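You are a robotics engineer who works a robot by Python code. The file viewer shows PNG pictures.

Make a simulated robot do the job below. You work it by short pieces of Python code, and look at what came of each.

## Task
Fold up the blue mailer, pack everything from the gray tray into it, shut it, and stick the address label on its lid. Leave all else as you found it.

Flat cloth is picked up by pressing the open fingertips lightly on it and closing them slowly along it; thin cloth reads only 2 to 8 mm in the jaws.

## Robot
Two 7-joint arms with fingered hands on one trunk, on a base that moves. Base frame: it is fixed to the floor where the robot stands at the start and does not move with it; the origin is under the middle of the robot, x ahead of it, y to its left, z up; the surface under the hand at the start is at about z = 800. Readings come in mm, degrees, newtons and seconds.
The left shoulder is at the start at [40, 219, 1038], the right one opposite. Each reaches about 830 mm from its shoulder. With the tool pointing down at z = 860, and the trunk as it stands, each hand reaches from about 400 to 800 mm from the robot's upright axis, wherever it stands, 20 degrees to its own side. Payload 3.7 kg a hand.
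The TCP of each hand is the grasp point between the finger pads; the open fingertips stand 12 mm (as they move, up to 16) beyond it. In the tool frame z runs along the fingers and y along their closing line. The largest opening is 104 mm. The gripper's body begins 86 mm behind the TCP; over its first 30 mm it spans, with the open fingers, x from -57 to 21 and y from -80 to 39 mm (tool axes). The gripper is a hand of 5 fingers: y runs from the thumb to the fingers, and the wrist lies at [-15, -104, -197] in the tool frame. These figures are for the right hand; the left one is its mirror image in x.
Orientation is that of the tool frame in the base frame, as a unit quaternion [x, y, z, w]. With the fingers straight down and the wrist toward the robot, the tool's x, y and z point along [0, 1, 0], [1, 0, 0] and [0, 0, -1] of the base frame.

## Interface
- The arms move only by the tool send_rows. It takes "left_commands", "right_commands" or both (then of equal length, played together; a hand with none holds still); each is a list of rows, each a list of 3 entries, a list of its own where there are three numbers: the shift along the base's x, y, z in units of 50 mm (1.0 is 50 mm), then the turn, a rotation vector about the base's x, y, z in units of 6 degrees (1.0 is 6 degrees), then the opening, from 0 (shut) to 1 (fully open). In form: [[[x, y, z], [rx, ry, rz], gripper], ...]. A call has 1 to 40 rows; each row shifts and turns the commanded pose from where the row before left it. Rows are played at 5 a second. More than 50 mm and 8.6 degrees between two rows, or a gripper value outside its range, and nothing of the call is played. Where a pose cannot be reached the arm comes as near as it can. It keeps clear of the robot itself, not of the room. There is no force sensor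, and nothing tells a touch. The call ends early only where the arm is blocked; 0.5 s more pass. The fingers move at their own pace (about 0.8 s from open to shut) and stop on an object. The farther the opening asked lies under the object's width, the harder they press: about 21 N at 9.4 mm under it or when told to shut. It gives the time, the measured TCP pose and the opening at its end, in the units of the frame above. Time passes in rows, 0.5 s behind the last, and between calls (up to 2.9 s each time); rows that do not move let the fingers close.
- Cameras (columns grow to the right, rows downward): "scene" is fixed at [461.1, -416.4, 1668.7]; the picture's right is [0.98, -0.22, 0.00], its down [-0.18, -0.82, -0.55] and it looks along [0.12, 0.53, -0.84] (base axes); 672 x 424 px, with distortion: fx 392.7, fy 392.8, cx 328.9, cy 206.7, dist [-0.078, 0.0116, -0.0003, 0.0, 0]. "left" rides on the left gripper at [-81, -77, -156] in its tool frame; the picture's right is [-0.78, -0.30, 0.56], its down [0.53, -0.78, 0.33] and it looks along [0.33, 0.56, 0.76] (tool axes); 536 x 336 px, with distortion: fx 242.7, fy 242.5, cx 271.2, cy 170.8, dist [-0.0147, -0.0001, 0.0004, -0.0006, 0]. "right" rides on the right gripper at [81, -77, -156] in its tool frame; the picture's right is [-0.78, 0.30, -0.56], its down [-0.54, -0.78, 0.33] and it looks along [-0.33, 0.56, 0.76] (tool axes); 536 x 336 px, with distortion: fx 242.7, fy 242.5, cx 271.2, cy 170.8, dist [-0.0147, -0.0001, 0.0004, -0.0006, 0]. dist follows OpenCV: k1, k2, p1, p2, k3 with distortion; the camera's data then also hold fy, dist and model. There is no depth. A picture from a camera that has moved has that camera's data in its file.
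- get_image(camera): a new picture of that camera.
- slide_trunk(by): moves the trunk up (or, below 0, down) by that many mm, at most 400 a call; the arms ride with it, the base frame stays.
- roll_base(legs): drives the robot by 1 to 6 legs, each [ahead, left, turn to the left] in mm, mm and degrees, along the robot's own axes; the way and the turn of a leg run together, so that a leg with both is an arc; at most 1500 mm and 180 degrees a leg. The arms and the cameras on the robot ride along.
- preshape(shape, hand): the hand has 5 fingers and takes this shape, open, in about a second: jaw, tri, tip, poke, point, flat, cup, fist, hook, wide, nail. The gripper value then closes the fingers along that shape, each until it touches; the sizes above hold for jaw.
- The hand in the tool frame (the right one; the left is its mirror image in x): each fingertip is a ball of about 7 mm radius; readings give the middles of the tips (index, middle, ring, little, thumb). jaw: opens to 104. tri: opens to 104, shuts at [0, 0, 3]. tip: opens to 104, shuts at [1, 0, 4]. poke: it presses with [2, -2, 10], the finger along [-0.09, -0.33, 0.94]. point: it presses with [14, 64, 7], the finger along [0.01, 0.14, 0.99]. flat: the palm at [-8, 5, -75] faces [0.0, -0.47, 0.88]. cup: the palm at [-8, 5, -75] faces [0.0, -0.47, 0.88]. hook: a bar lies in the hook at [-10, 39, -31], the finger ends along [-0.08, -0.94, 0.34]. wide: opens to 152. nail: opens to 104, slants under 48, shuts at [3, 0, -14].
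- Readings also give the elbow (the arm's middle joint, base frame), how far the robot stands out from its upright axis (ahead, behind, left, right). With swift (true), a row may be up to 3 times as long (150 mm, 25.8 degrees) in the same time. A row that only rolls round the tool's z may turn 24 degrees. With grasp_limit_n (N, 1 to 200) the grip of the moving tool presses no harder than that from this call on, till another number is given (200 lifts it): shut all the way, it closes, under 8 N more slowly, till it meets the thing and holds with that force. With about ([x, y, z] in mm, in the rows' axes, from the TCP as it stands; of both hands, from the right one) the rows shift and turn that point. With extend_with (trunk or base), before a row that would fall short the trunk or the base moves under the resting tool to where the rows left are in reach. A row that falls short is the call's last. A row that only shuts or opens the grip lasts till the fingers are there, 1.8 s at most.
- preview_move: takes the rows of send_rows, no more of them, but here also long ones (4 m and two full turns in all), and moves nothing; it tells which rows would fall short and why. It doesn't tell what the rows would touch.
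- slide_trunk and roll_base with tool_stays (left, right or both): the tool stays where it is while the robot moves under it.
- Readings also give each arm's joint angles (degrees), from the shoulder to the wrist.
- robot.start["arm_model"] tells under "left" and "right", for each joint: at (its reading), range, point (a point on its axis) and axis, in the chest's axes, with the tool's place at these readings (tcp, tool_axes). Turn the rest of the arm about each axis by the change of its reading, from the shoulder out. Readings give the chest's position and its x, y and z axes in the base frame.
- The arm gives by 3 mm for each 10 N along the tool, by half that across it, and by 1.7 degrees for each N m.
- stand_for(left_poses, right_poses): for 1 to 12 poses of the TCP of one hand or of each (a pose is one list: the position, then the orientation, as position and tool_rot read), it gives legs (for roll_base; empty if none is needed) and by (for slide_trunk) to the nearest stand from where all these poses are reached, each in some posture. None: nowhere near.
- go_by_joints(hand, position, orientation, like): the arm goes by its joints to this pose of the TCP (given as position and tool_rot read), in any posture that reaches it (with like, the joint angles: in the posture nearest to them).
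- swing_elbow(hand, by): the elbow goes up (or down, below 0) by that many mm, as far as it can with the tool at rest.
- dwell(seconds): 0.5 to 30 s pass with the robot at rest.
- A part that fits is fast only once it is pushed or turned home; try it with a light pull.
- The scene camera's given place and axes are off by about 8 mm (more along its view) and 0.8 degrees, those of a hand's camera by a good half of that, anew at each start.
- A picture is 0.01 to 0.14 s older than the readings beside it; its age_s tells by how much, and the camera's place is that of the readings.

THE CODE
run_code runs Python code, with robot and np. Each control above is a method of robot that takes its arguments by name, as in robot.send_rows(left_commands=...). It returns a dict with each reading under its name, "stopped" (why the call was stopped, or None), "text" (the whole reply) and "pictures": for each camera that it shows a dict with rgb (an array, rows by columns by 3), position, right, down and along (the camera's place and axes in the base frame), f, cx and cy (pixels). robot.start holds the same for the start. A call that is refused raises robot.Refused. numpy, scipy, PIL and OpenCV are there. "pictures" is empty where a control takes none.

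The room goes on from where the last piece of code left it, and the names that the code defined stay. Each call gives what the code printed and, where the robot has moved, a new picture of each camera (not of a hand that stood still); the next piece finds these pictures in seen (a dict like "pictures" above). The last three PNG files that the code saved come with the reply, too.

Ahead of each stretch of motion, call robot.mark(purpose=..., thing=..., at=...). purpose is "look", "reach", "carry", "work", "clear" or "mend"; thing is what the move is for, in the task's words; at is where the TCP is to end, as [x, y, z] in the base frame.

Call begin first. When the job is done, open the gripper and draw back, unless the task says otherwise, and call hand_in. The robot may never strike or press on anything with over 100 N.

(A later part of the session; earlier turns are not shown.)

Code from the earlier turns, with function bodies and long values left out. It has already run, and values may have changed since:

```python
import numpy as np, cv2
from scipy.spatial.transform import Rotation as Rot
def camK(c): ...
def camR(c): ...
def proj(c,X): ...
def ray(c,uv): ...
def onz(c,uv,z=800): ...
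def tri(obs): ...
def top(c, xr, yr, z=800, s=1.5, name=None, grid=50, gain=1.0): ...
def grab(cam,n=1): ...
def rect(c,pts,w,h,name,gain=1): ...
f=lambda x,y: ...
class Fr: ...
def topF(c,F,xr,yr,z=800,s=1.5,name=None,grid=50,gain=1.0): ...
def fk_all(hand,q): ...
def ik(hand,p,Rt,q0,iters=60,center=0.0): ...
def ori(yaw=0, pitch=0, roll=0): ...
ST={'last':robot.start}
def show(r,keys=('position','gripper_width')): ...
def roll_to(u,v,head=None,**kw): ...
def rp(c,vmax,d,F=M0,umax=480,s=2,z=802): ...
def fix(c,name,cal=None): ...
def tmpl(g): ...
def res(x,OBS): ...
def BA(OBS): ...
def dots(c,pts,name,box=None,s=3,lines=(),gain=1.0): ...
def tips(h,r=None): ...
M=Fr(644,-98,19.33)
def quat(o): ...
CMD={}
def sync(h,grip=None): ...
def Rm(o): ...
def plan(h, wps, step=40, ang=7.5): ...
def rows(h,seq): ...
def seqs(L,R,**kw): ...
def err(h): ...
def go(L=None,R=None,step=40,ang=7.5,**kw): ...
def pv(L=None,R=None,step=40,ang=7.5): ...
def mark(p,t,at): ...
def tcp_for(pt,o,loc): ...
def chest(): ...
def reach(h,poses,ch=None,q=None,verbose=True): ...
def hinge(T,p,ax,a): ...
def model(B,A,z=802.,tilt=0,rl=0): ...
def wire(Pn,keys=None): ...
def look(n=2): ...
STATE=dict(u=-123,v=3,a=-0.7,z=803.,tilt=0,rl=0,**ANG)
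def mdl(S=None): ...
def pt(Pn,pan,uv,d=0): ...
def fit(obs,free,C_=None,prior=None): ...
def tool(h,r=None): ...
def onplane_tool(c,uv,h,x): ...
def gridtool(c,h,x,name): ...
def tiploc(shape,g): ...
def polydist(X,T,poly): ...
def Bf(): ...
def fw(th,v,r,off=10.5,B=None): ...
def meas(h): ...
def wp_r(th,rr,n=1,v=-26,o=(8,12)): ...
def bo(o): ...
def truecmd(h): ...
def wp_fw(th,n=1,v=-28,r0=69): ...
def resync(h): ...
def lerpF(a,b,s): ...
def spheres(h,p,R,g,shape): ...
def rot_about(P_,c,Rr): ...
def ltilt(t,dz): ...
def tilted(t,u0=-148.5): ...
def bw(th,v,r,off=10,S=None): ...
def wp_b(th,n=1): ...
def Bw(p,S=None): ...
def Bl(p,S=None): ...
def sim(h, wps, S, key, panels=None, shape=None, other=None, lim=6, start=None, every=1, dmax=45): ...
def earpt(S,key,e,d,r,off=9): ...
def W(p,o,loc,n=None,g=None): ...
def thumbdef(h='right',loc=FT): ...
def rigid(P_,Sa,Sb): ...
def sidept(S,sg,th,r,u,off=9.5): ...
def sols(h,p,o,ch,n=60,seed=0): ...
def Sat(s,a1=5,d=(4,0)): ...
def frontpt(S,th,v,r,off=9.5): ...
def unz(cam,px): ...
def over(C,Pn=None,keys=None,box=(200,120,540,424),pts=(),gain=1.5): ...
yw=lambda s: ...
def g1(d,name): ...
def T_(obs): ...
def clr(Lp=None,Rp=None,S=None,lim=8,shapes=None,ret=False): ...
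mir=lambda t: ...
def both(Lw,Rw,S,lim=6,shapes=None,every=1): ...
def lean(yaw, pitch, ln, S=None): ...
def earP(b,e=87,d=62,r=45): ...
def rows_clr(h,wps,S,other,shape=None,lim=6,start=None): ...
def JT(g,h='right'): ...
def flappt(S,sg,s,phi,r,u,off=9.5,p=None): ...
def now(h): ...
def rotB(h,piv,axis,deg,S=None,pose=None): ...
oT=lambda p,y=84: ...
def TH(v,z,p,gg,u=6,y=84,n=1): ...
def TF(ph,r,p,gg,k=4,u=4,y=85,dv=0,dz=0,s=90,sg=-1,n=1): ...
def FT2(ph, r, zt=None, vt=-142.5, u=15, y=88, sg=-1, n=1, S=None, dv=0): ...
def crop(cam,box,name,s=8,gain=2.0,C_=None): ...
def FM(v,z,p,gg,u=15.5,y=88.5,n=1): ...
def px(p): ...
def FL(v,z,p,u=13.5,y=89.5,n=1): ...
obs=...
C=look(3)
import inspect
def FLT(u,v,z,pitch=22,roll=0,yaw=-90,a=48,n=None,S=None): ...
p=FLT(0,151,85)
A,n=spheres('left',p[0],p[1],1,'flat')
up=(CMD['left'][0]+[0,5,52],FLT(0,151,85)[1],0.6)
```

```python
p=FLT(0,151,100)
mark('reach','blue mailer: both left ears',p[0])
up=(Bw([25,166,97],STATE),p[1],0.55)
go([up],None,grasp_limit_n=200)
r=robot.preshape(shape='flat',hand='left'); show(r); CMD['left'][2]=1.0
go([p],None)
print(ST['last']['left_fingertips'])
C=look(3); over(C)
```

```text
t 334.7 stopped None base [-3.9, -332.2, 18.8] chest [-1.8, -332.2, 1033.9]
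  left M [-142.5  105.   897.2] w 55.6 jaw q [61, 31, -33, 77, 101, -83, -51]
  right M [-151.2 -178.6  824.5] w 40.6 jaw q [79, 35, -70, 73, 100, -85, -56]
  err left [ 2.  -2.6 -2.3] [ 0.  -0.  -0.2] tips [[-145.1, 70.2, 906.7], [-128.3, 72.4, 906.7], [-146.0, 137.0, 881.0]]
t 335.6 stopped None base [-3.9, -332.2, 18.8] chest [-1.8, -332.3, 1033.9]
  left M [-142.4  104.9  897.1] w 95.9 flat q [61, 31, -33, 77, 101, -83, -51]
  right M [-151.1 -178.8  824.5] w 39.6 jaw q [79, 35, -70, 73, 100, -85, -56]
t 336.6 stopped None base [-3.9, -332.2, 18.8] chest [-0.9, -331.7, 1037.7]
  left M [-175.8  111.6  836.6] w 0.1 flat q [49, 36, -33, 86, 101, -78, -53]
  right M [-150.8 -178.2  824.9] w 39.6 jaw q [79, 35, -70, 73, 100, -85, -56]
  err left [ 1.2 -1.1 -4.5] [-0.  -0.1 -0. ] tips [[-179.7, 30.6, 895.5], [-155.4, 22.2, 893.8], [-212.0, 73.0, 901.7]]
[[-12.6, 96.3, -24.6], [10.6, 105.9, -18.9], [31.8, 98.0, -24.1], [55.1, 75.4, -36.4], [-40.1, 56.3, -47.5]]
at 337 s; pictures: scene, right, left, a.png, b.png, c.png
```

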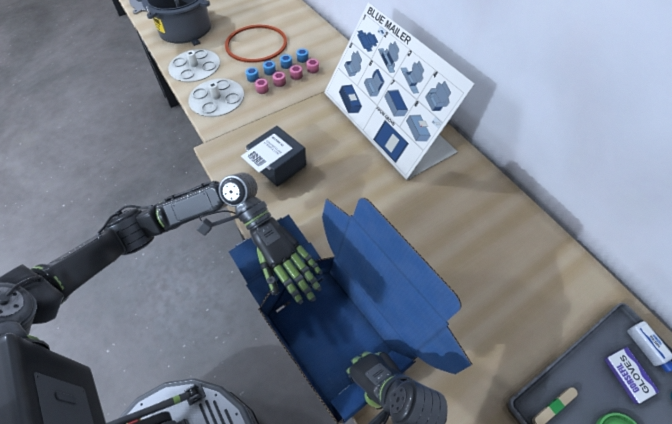

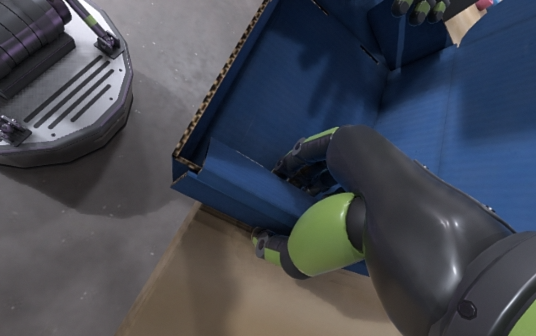

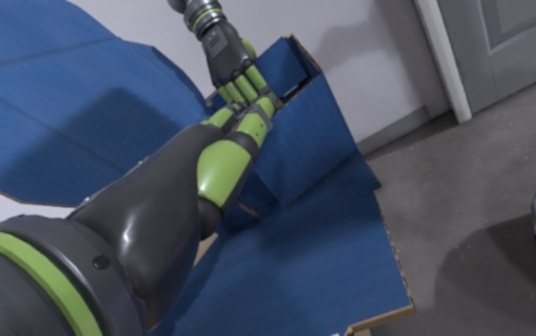

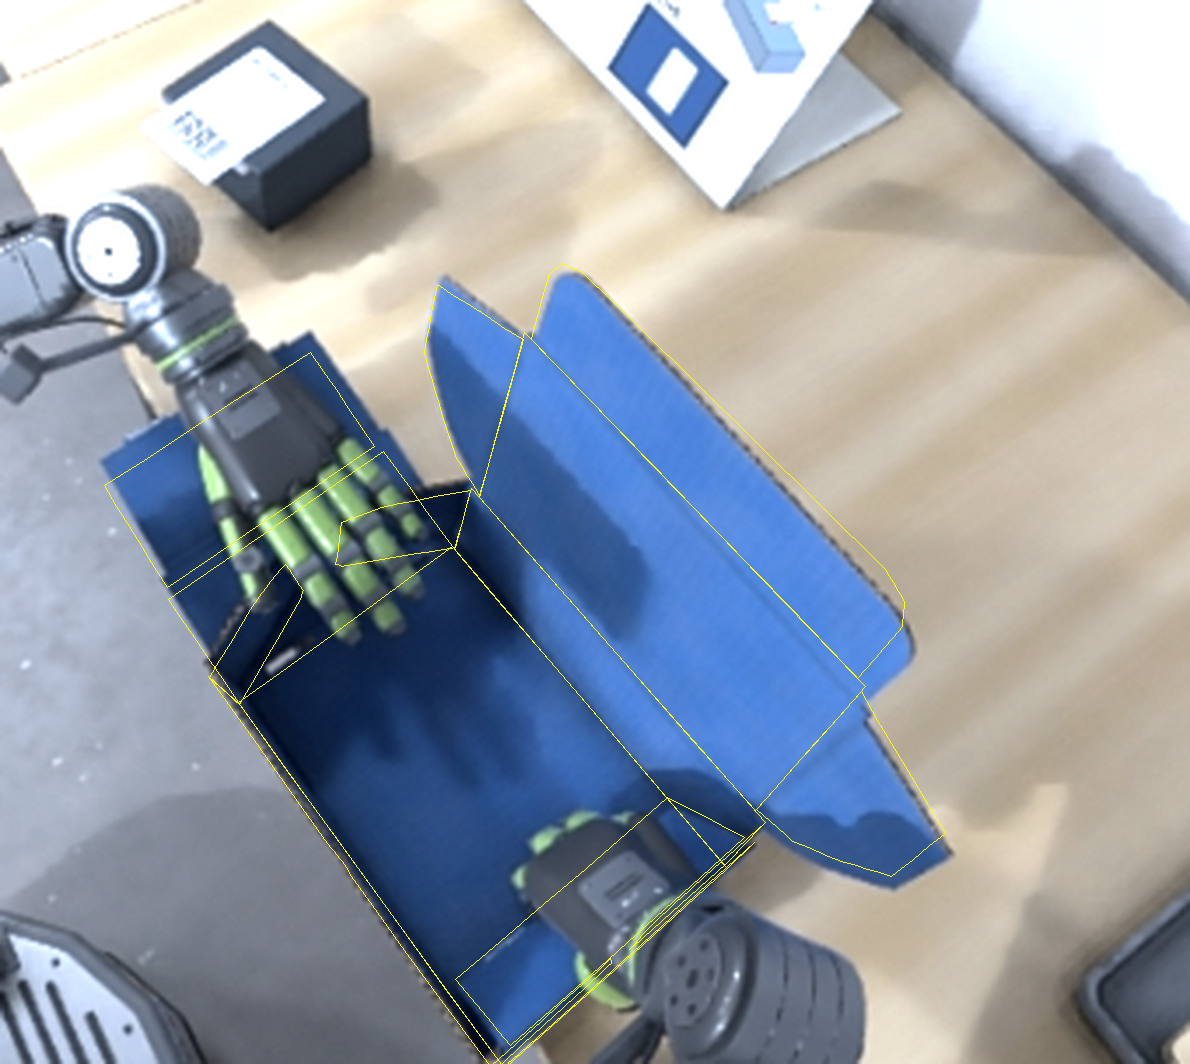

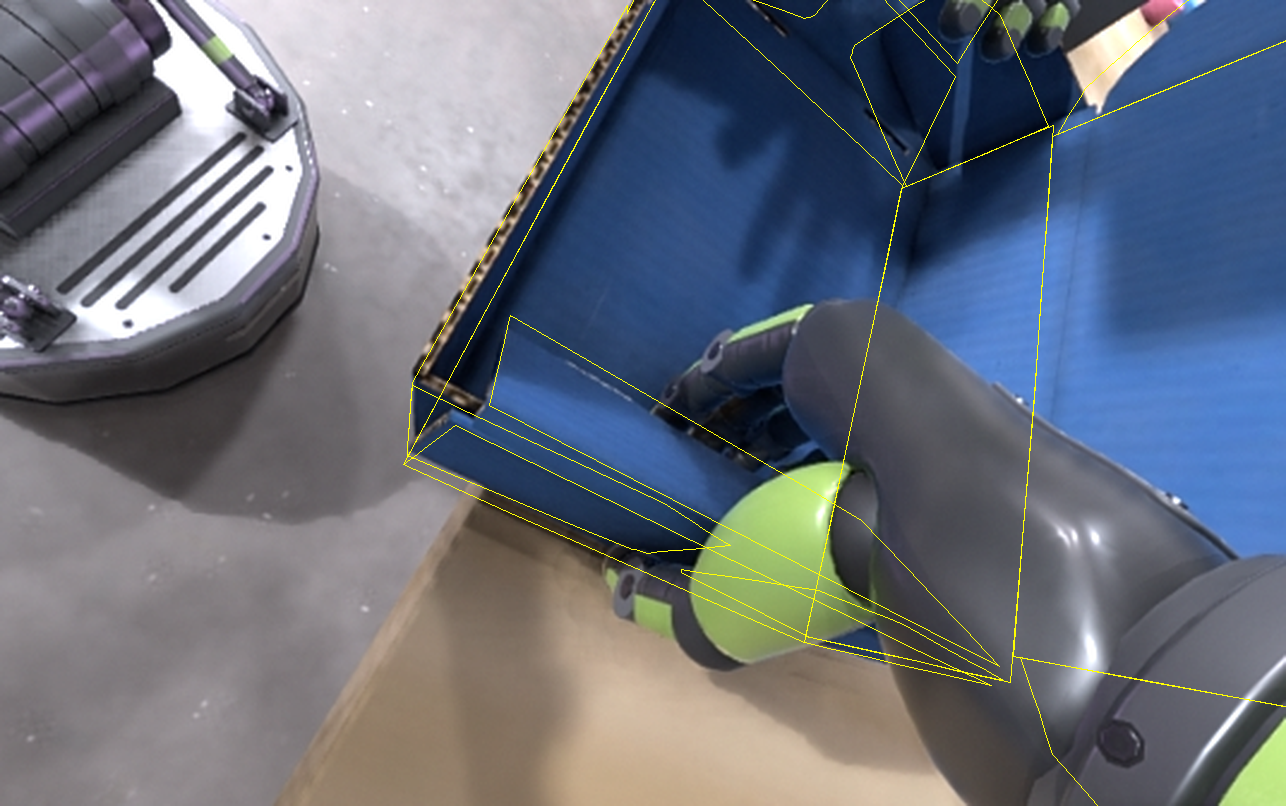

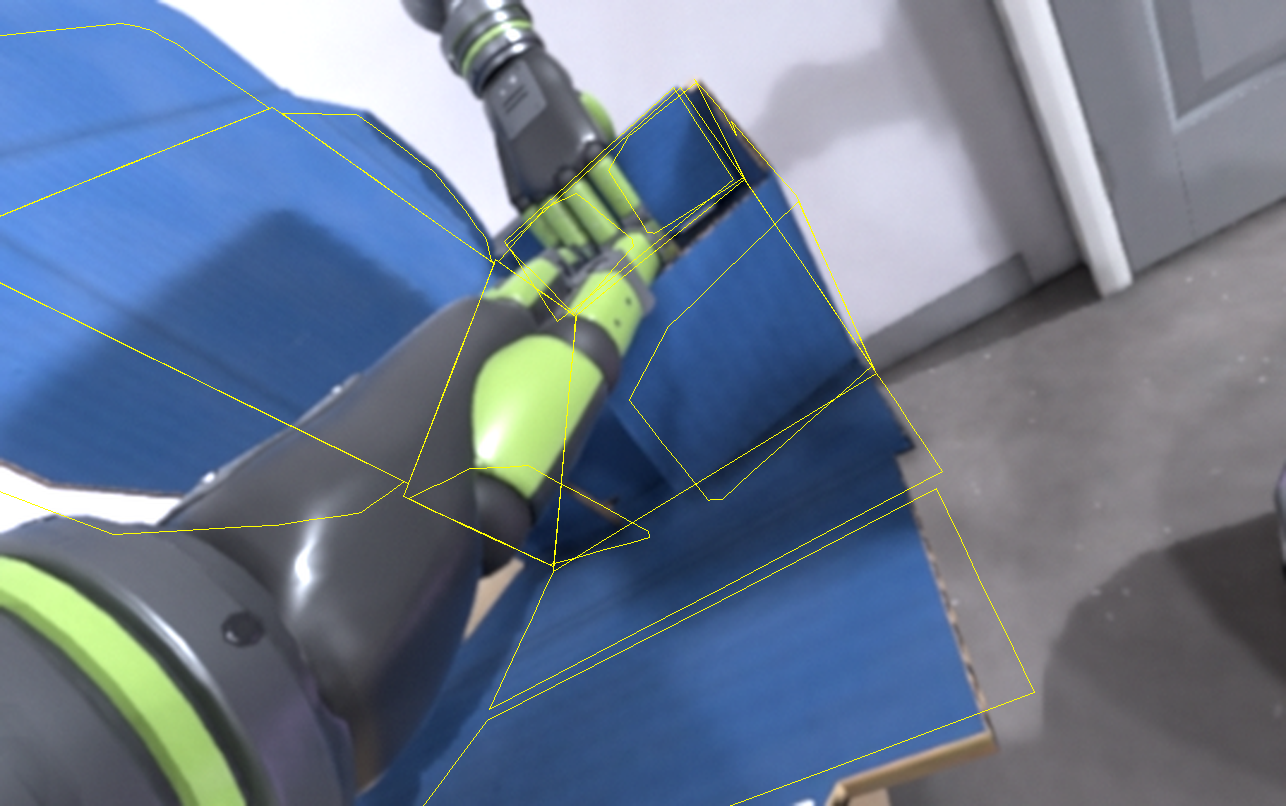

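```python
print(ST['last']['right_fingertips'], ST['last']['right_gripper_width'])
print(Bl(M.l(tips('right')),STATE).round(1) if False else [Bl(t,STATE).round(1).tolist() for t in M.l(tips('right'))])
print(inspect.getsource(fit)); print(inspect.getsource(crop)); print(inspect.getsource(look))
crop('right',(150,110,400,300),'a.png',5,1.6)
crop('left',(180,10,420,230),'b.png',5,1.5)
crop('scene',(220,190,480,424),'c.png',4.5,1.3)
```

```text
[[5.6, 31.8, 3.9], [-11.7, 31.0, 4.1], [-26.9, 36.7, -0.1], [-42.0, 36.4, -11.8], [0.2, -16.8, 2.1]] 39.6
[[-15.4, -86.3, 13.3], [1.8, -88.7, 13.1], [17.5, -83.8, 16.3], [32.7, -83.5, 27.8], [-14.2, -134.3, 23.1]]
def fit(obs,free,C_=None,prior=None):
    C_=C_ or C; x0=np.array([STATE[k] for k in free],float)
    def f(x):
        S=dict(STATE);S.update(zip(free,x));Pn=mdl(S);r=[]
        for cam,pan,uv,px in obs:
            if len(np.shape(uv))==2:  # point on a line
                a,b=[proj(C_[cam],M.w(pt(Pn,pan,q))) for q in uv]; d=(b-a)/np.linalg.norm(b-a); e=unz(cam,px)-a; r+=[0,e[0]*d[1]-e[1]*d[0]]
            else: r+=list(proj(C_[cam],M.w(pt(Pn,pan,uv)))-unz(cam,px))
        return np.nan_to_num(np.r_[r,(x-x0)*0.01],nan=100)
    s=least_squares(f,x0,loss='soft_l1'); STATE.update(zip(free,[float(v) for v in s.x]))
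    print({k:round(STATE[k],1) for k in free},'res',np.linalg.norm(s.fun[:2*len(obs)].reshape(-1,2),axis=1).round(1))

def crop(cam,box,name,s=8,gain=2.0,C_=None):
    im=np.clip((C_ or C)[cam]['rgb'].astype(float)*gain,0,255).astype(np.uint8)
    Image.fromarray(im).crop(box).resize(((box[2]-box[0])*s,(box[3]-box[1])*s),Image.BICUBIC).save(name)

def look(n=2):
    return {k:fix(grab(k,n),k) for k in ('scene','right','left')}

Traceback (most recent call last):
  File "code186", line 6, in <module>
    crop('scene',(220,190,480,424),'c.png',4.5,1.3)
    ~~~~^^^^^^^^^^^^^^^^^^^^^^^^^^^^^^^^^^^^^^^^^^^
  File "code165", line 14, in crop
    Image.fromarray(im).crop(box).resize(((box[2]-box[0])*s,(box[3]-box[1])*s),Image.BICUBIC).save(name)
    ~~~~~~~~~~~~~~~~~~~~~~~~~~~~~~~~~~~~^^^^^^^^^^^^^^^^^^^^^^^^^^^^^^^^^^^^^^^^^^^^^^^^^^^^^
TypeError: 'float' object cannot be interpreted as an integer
at 337 s; pictures: a.png, b.png
```

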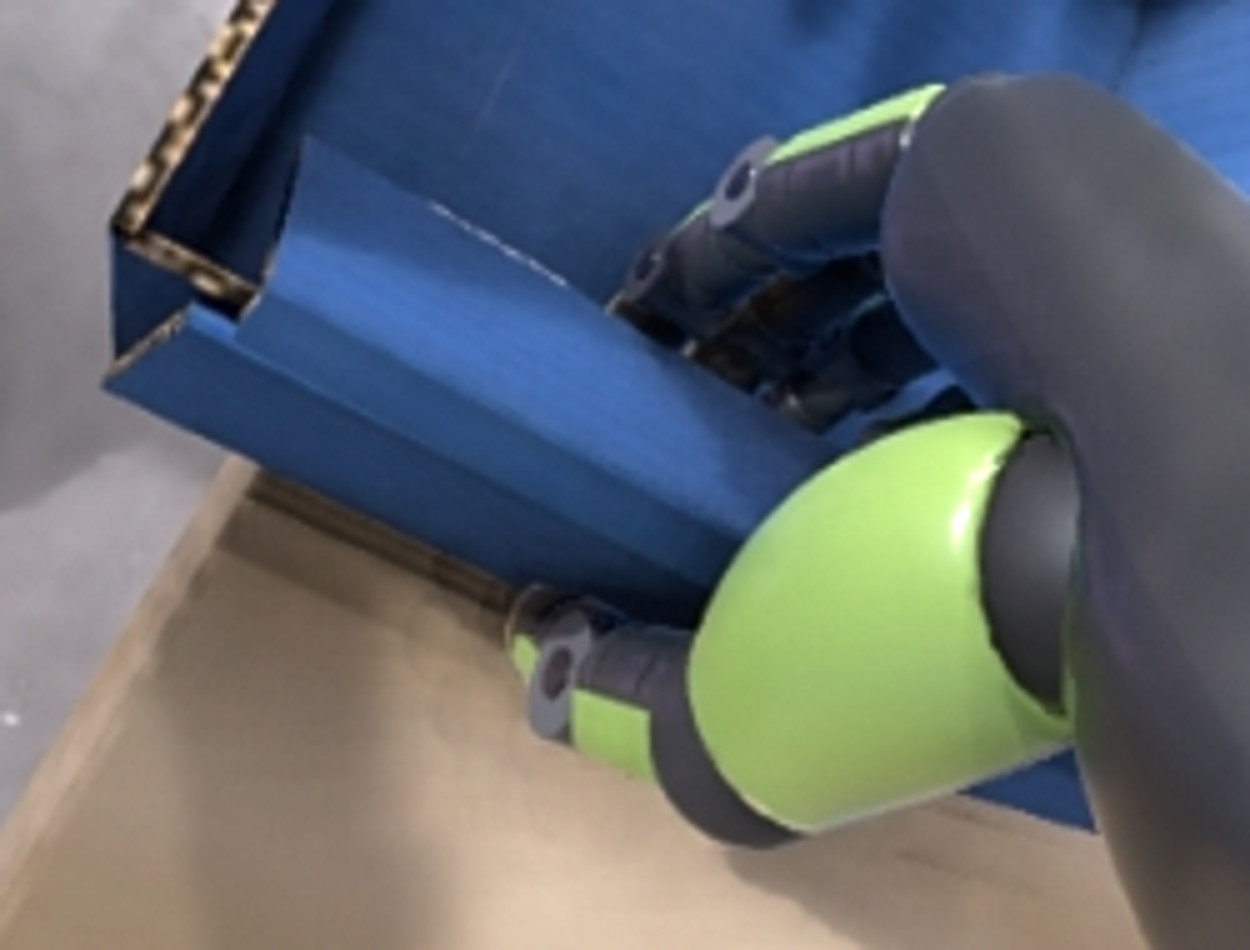

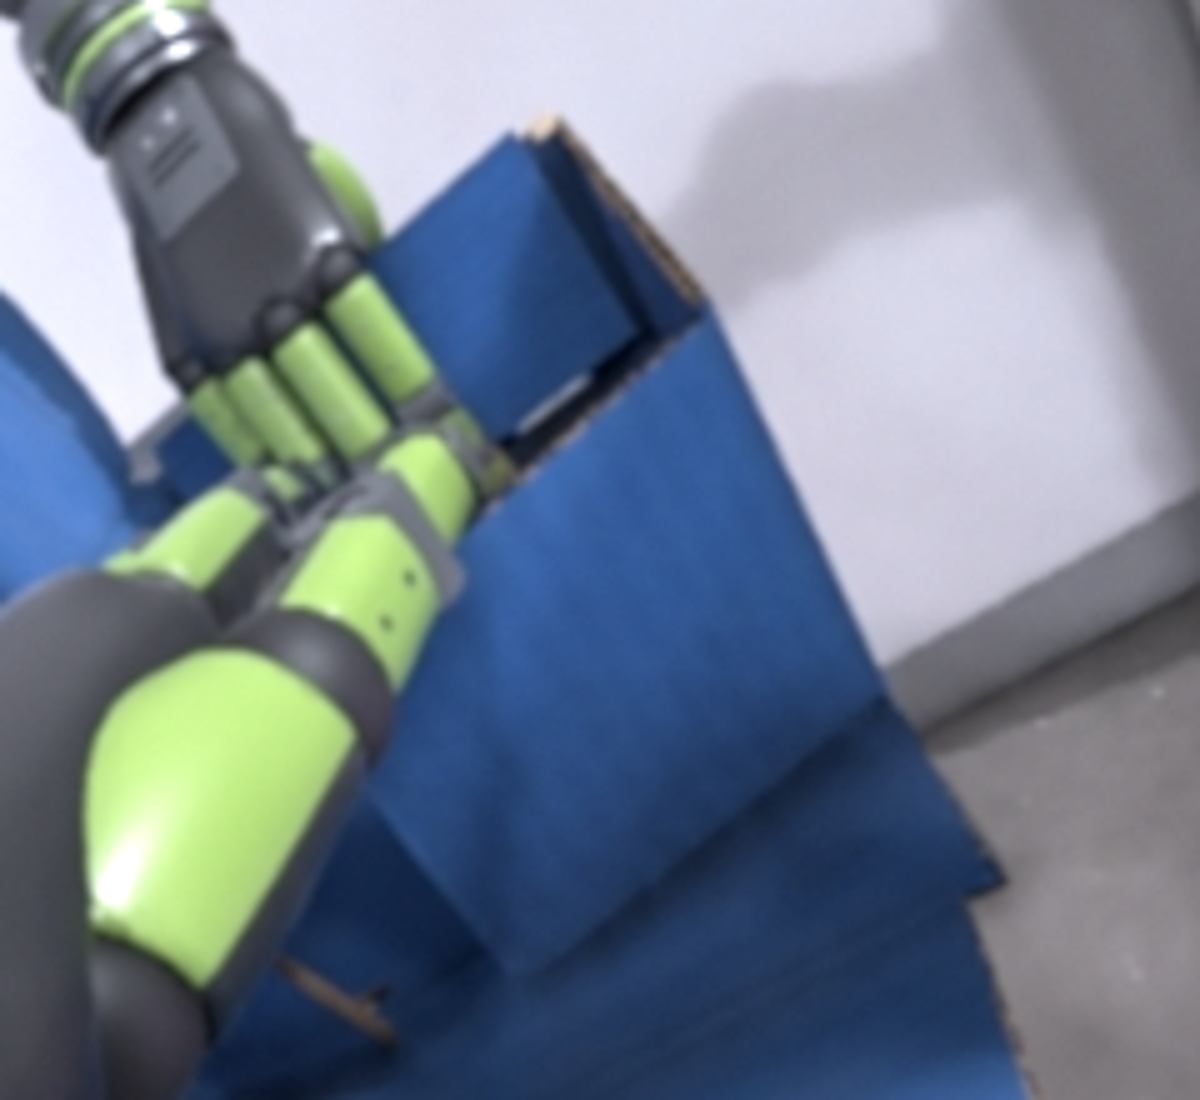

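```python
rp=lambda x,y:((x/5+150)*2.4,(y/5+110)*2.4); lp=lambda x,y:((x/5+180)*2.4,(y/5+10)*2.4)
obs=[('right','f',(-163,-129),rp(120,225)),('right','base',(-85.5,-131.5),rp(107,383)),('right','sR',(-85.5,-210),rp(187,312)),('right','iR',(-80,-292.7),rp(306,135)),
('left','f',(-163,129),lp(710,310)),('left','f',(-163,-129),lp(552,122)),('left','base',(-85.5,131.5),lp(885,697)),('left','sL',(-85.5,210),lp(1005,880)),('left','iR',(-80,-292.7),lp(640,330)),('left','iR',(-82,-216.5),lp(515,133)),('left','eFL',(-92,210),lp(510,975)),
('scene','dL',(300,189.6),(440,276)),('scene','dR',(300,-189.6),(953,853)),('scene','dR',(236,-189.6),(893,888)),('scene','f',(-163,129),(206,663)),('scene','iL',(-80,292.7),(101,461)),('scene','iL',(80,292.7),(310,332)),('scene','b',(163,129),(468,480)),('right','b',(163,129),(1098,110))]
fit(obs,['u','v','a','z','tilt','rl','f','b','sR','iR','pR','sL','iL','eFL','dR'])
over(C)
```

```text
{'u': -149.9, 'v': -55.1, 'a': 5.7, 'z': 808.5, 'tilt': 1.6, 'rl': 3.0, 'f': 83.6, 'b': 80.5, 'sR': 88.7, 'iR': 150.4, 'pR': 62.5, 'sL': 19.3, 'iL': 9.8, 'eFL': 66.4, 'dR': 2.6} res [0.8 0.7 0.3 1.7 1.5 0.7 2.7 2.1 1.6 0.8 0.8 0.5 0.8 0.6 0.4 1.6 0.6 1.8
 3.1]
at 337 s; pictures: a.png, b.png, c.png
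```

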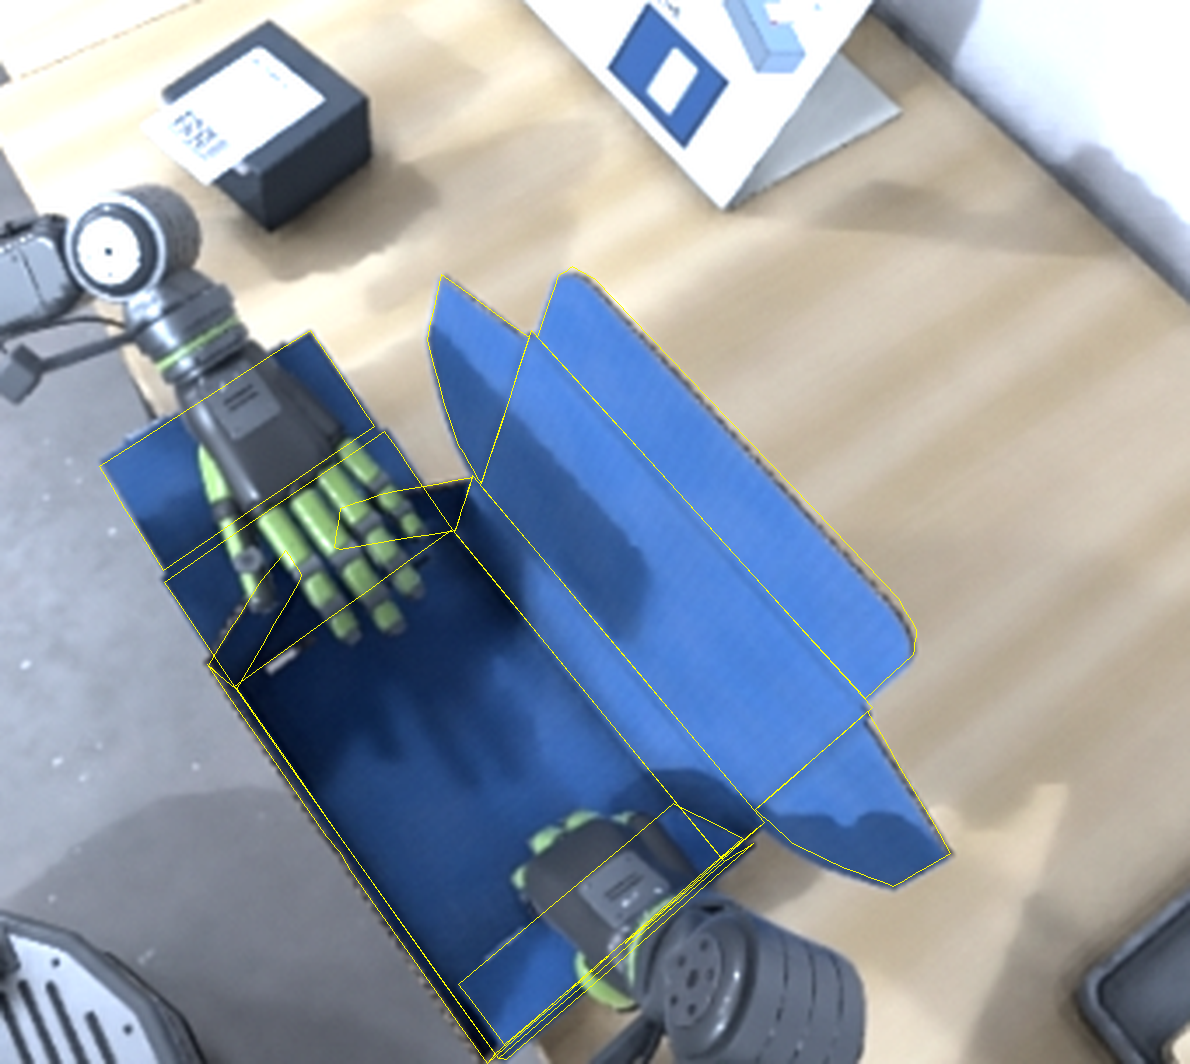

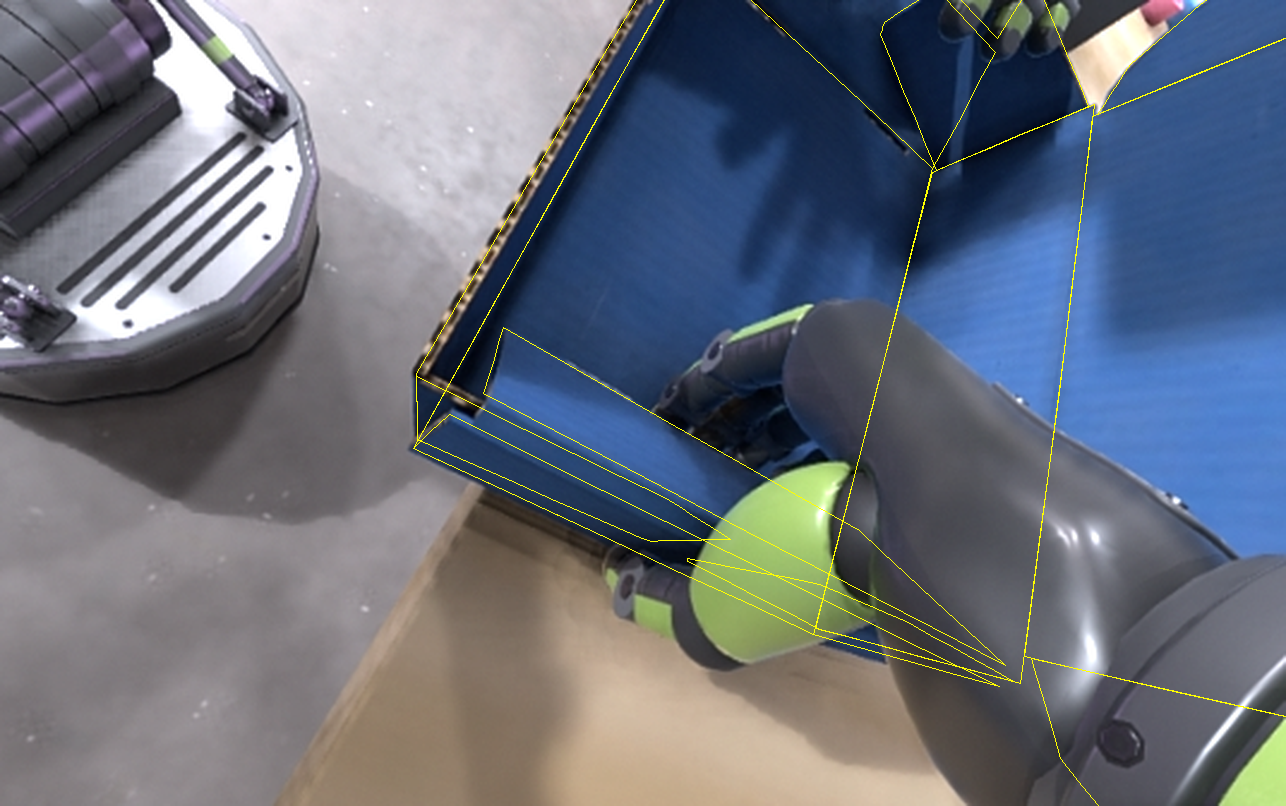

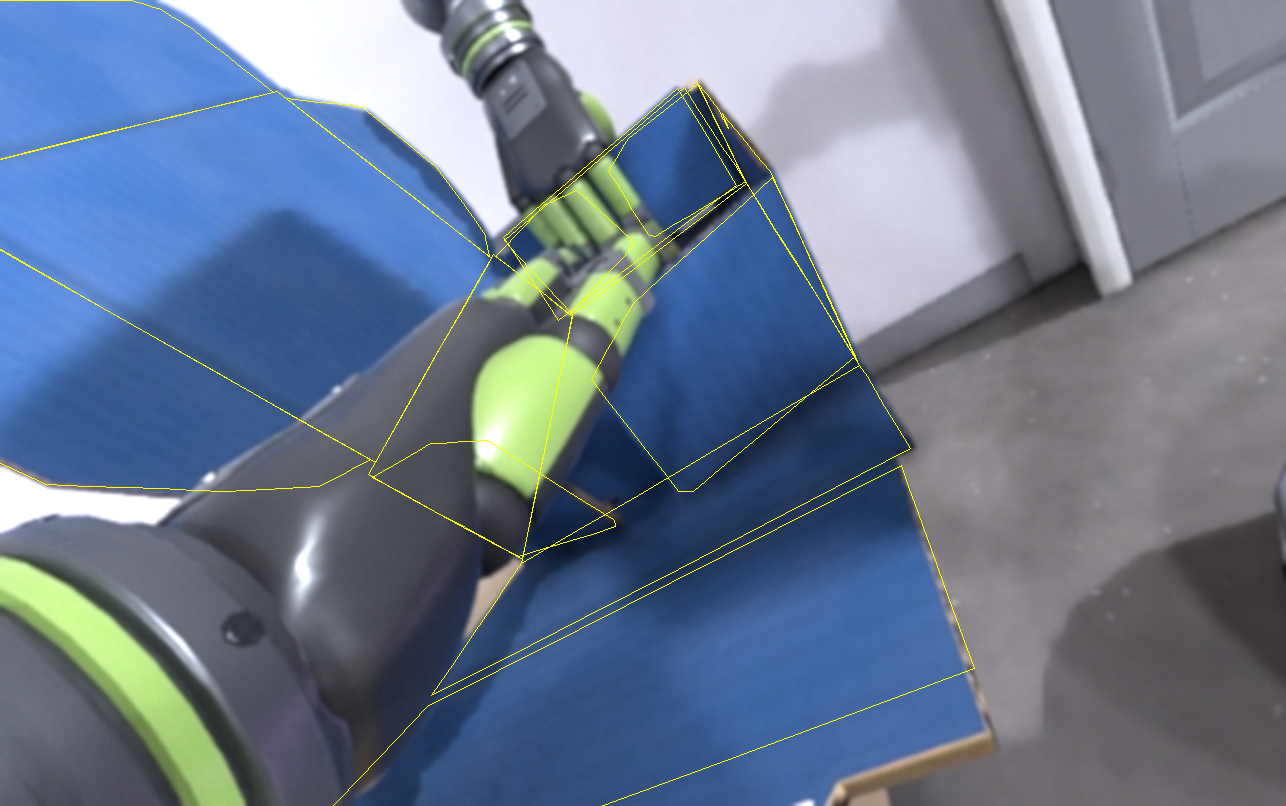

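```python
eB=lambda d: Rot.from_euler('z',STATE['a'],degrees=True).apply(d)
p0=CMD['right'][0].copy()
mark('work','blue mailer: ease the right flap',p0+eB([0,10,0]))
go(None,[(p0,None,0.55,1),(p0+eB([0,10,0]),None,0.55,2)])
print(ST['last']['right_fingertips'])
C=look(3)
STATE.update(z=800.5,tilt=0,rl=0,iR=143,pR=55)
over(C)
```

```text
t 338.3 stopped None base [-3.9, -332.2, 18.8] chest [-1.3, -331.8, 1037.7]
  left M [-176.9  111.7  837.8] w 0.1 flat q [49, 36, -33, 86, 101, -78, -53]
  right M [-151.7 -168.8  826.2] w 52.7 jaw q [79, 35, -70, 73, 100, -84, -55]
  err right [-1.2  0.5 -0.3] [0.2 0.1 0.2] tips [[-158.5, -136.0, 816.6], [-141.0, -135.2, 816.7], [-151.3, -201.2, 828.3]]
[[6.1, 34.0, 4.4], [-11.4, 34.4, 4.2], [-28.5, 33.8, -0.6], [-43.1, 38.8, -11.6], [0.2, -32.3, 2.9]]
at 338 s; pictures: scene, right, a.png, b.png, c.png
```

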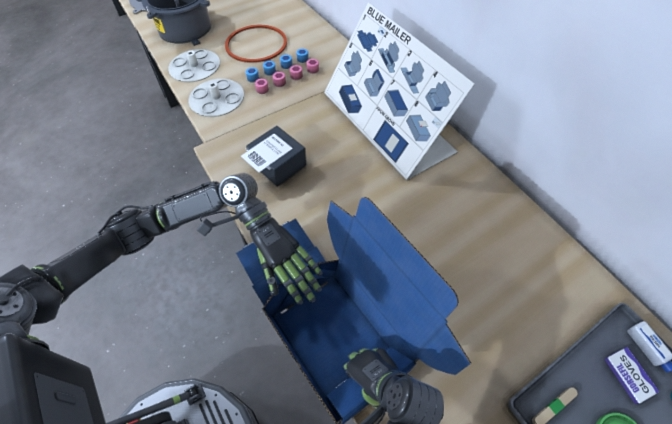

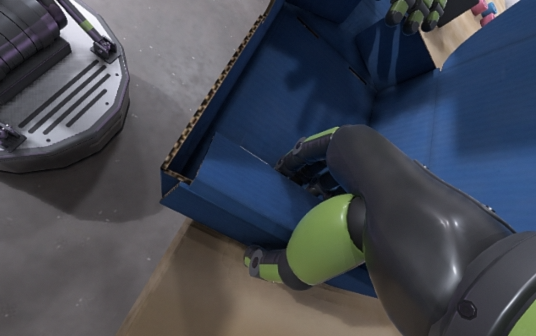

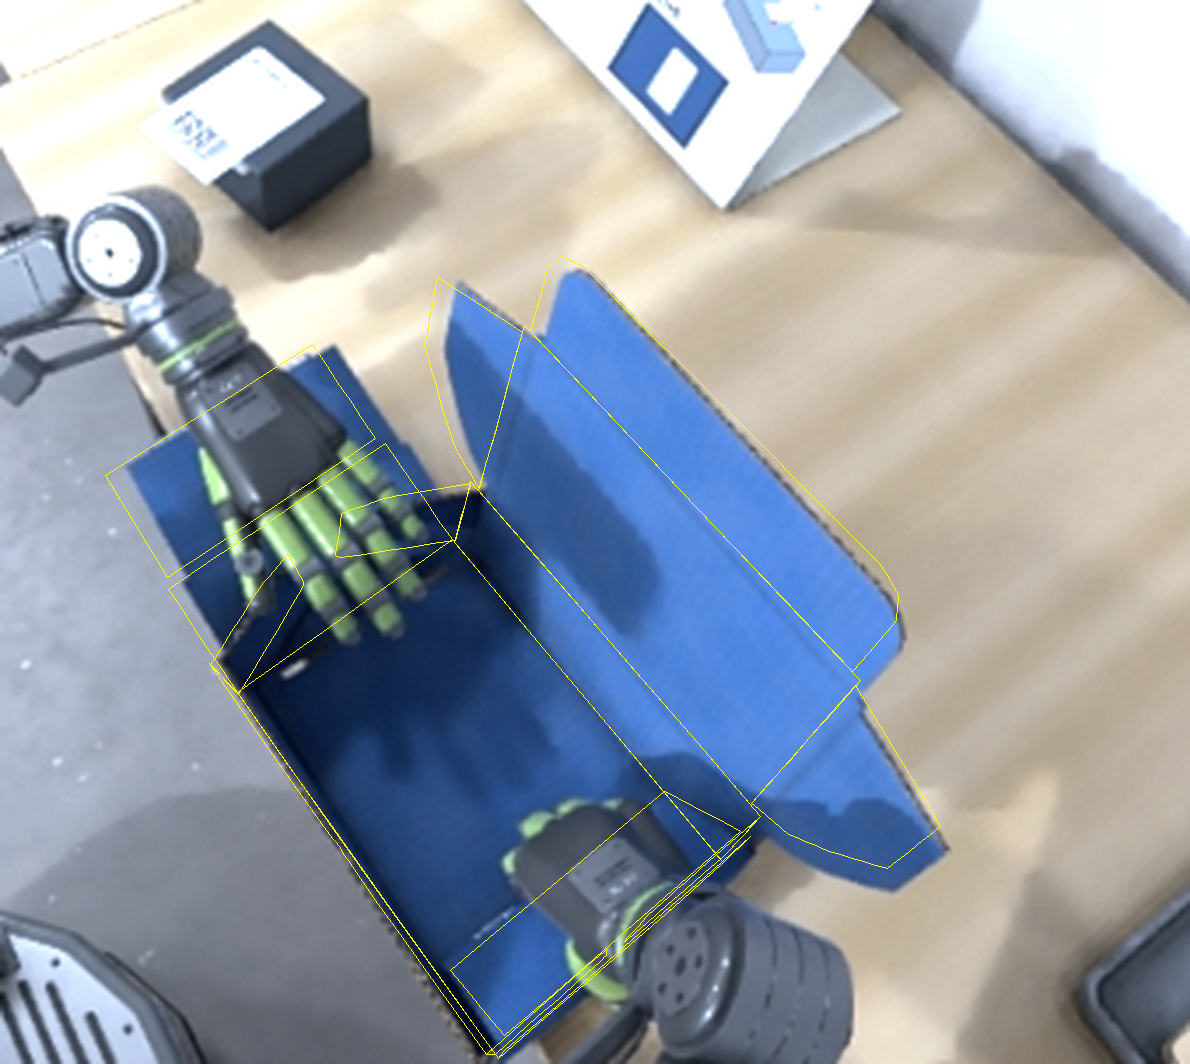

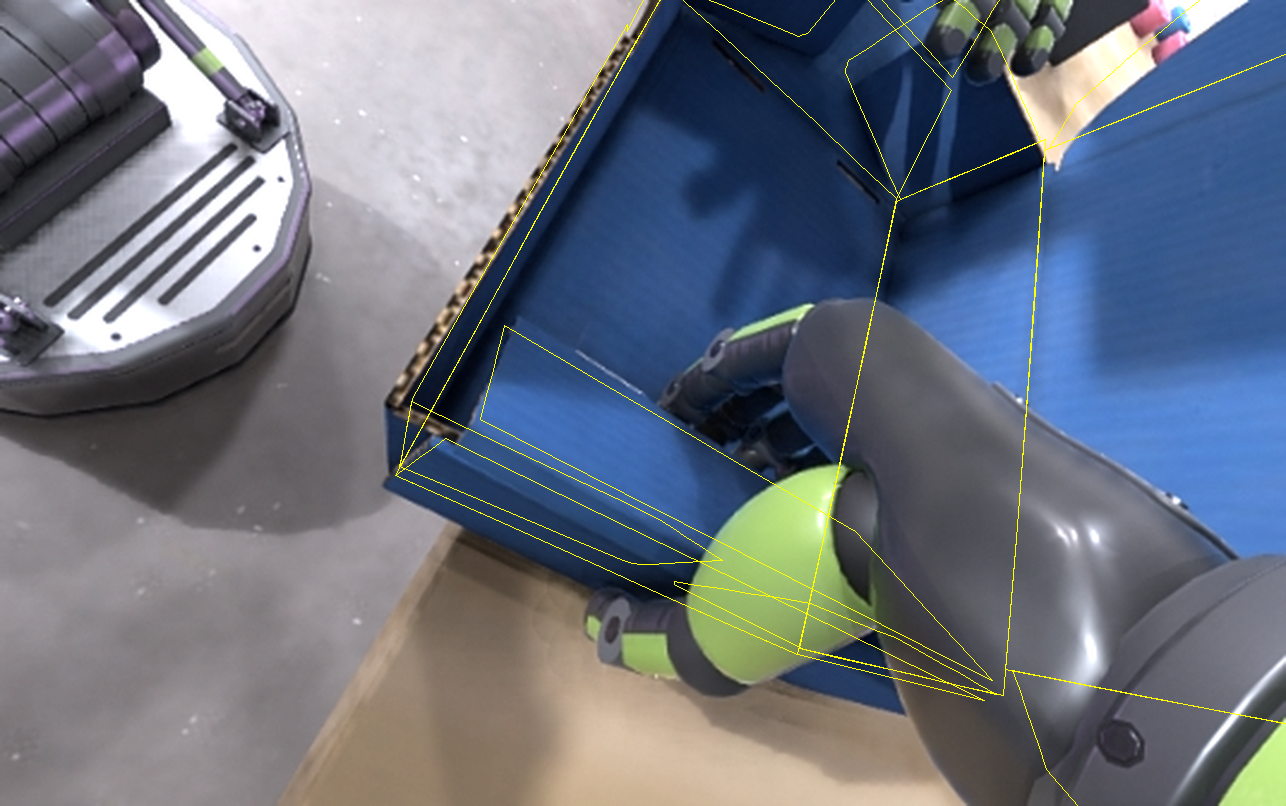

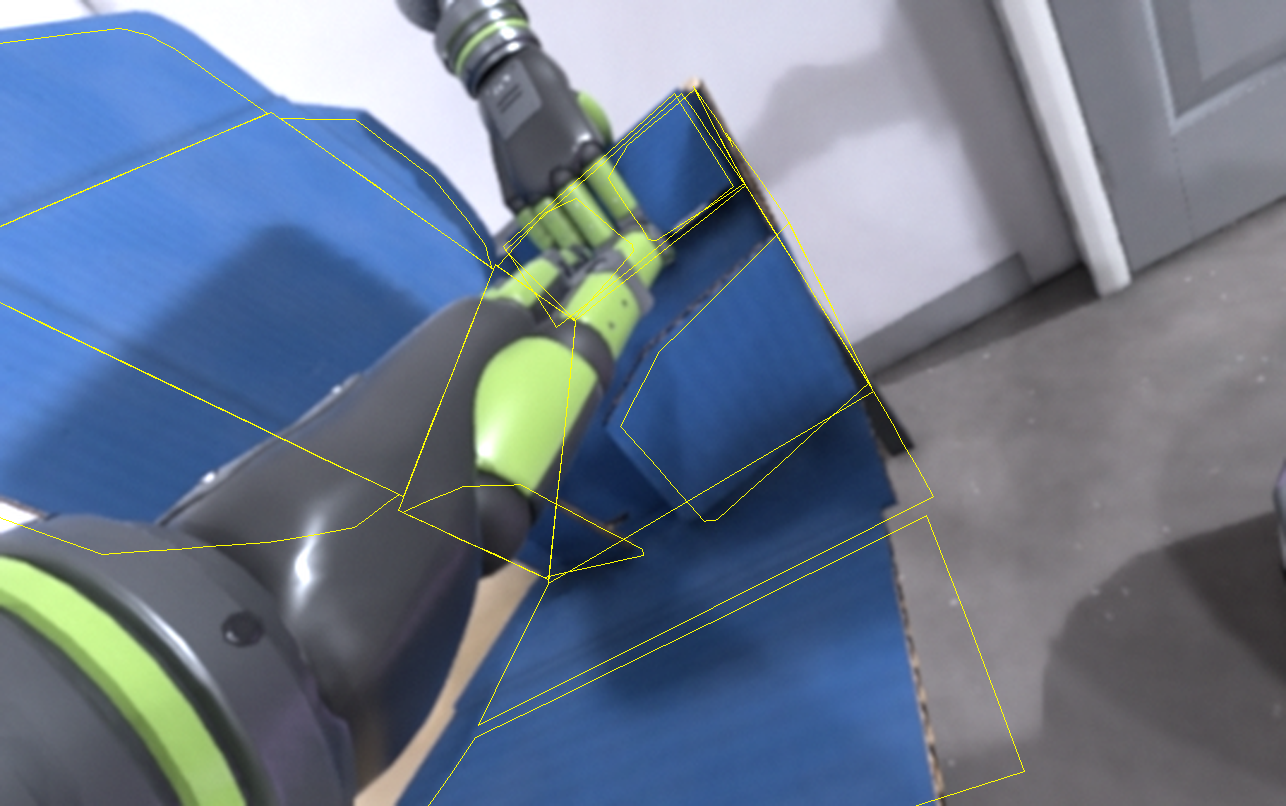

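```python
obs=[('right','f',(-163,-129),(392,404)),('right','base',(-85.5,-131.5),(386,485)),('right','sR',(-85.5,-210),(428,440)),('right','iR',(-80,-292.7),(517,317)),
('left','f',(-163,129),(778,234)),('left','f',(-163,-129),(695,83)),('left','sL',(-85.5,210),(896,503)),('left','iR',(-80,-292.7),(740,186)),('left','eFL',(-146,210),(607,425)),('left','eFL',(-92,210),(685,522)),
('scene','dL',(300,189.6),(459,286)),('scene','dR',(300,-189.6),(948,851)),('scene','dR',(236,-189.6),(893,889)),('scene','f',(-163,129),(218,662)),('scene','iL',(-80,292.7),(126,466)),('scene','iL',(80,292.7),(333,348)),('scene','sL',(85.5,210),(406,444)),('scene','b',(163,129),(478,492)),('right','b',(163,129),(1054,166))]
fit(obs,['u','v','a','z','tilt','rl','f','b','sR','iR','pR','sL','iL','eFL','dR'])
over(C)
print([Bl(t,STATE).round(1).tolist() for t in M.l(tips('right'))])
print([Bl(t,STATE).round(1).tolist() for t in M.l(tips('left'))])
```

```text
{'u': -145.9, 'v': -61.4, 'a': 3.8, 'z': 800.1, 'tilt': 1.1, 'rl': -0.6, 'f': 83.2, 'b': 79.8, 'sR': 89.7, 'iR': 137.0, 'pR': 74.6, 'sL': 21.2, 'iL': 4.9, 'eFL': 67.2, 'dR': 4.6} res [1.1 0.1 0.4 2.2 1.3 0.8 0.8 3.1 1.4 1.4 1.8 1.2 0.1 0.9 1.8 0.8 0.4 3.6
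 2.3]
[[-17.5, -73.6, 14.1], [0.0, -74.0, 14.2], [17.1, -74.7, 19.1], [32.0, -68.8, 29.1], [-14.7, -139.1, 25.8]]
[[-28.9, 94.5, 93.8], [-5.1, 84.1, 92.5], [15.7, 94.2, 94.4], [38.0, 120.7, 97.3], [-58.7, 137.8, 100.4]]
at 338 s; pictures: a.png, b.png, c.png
```

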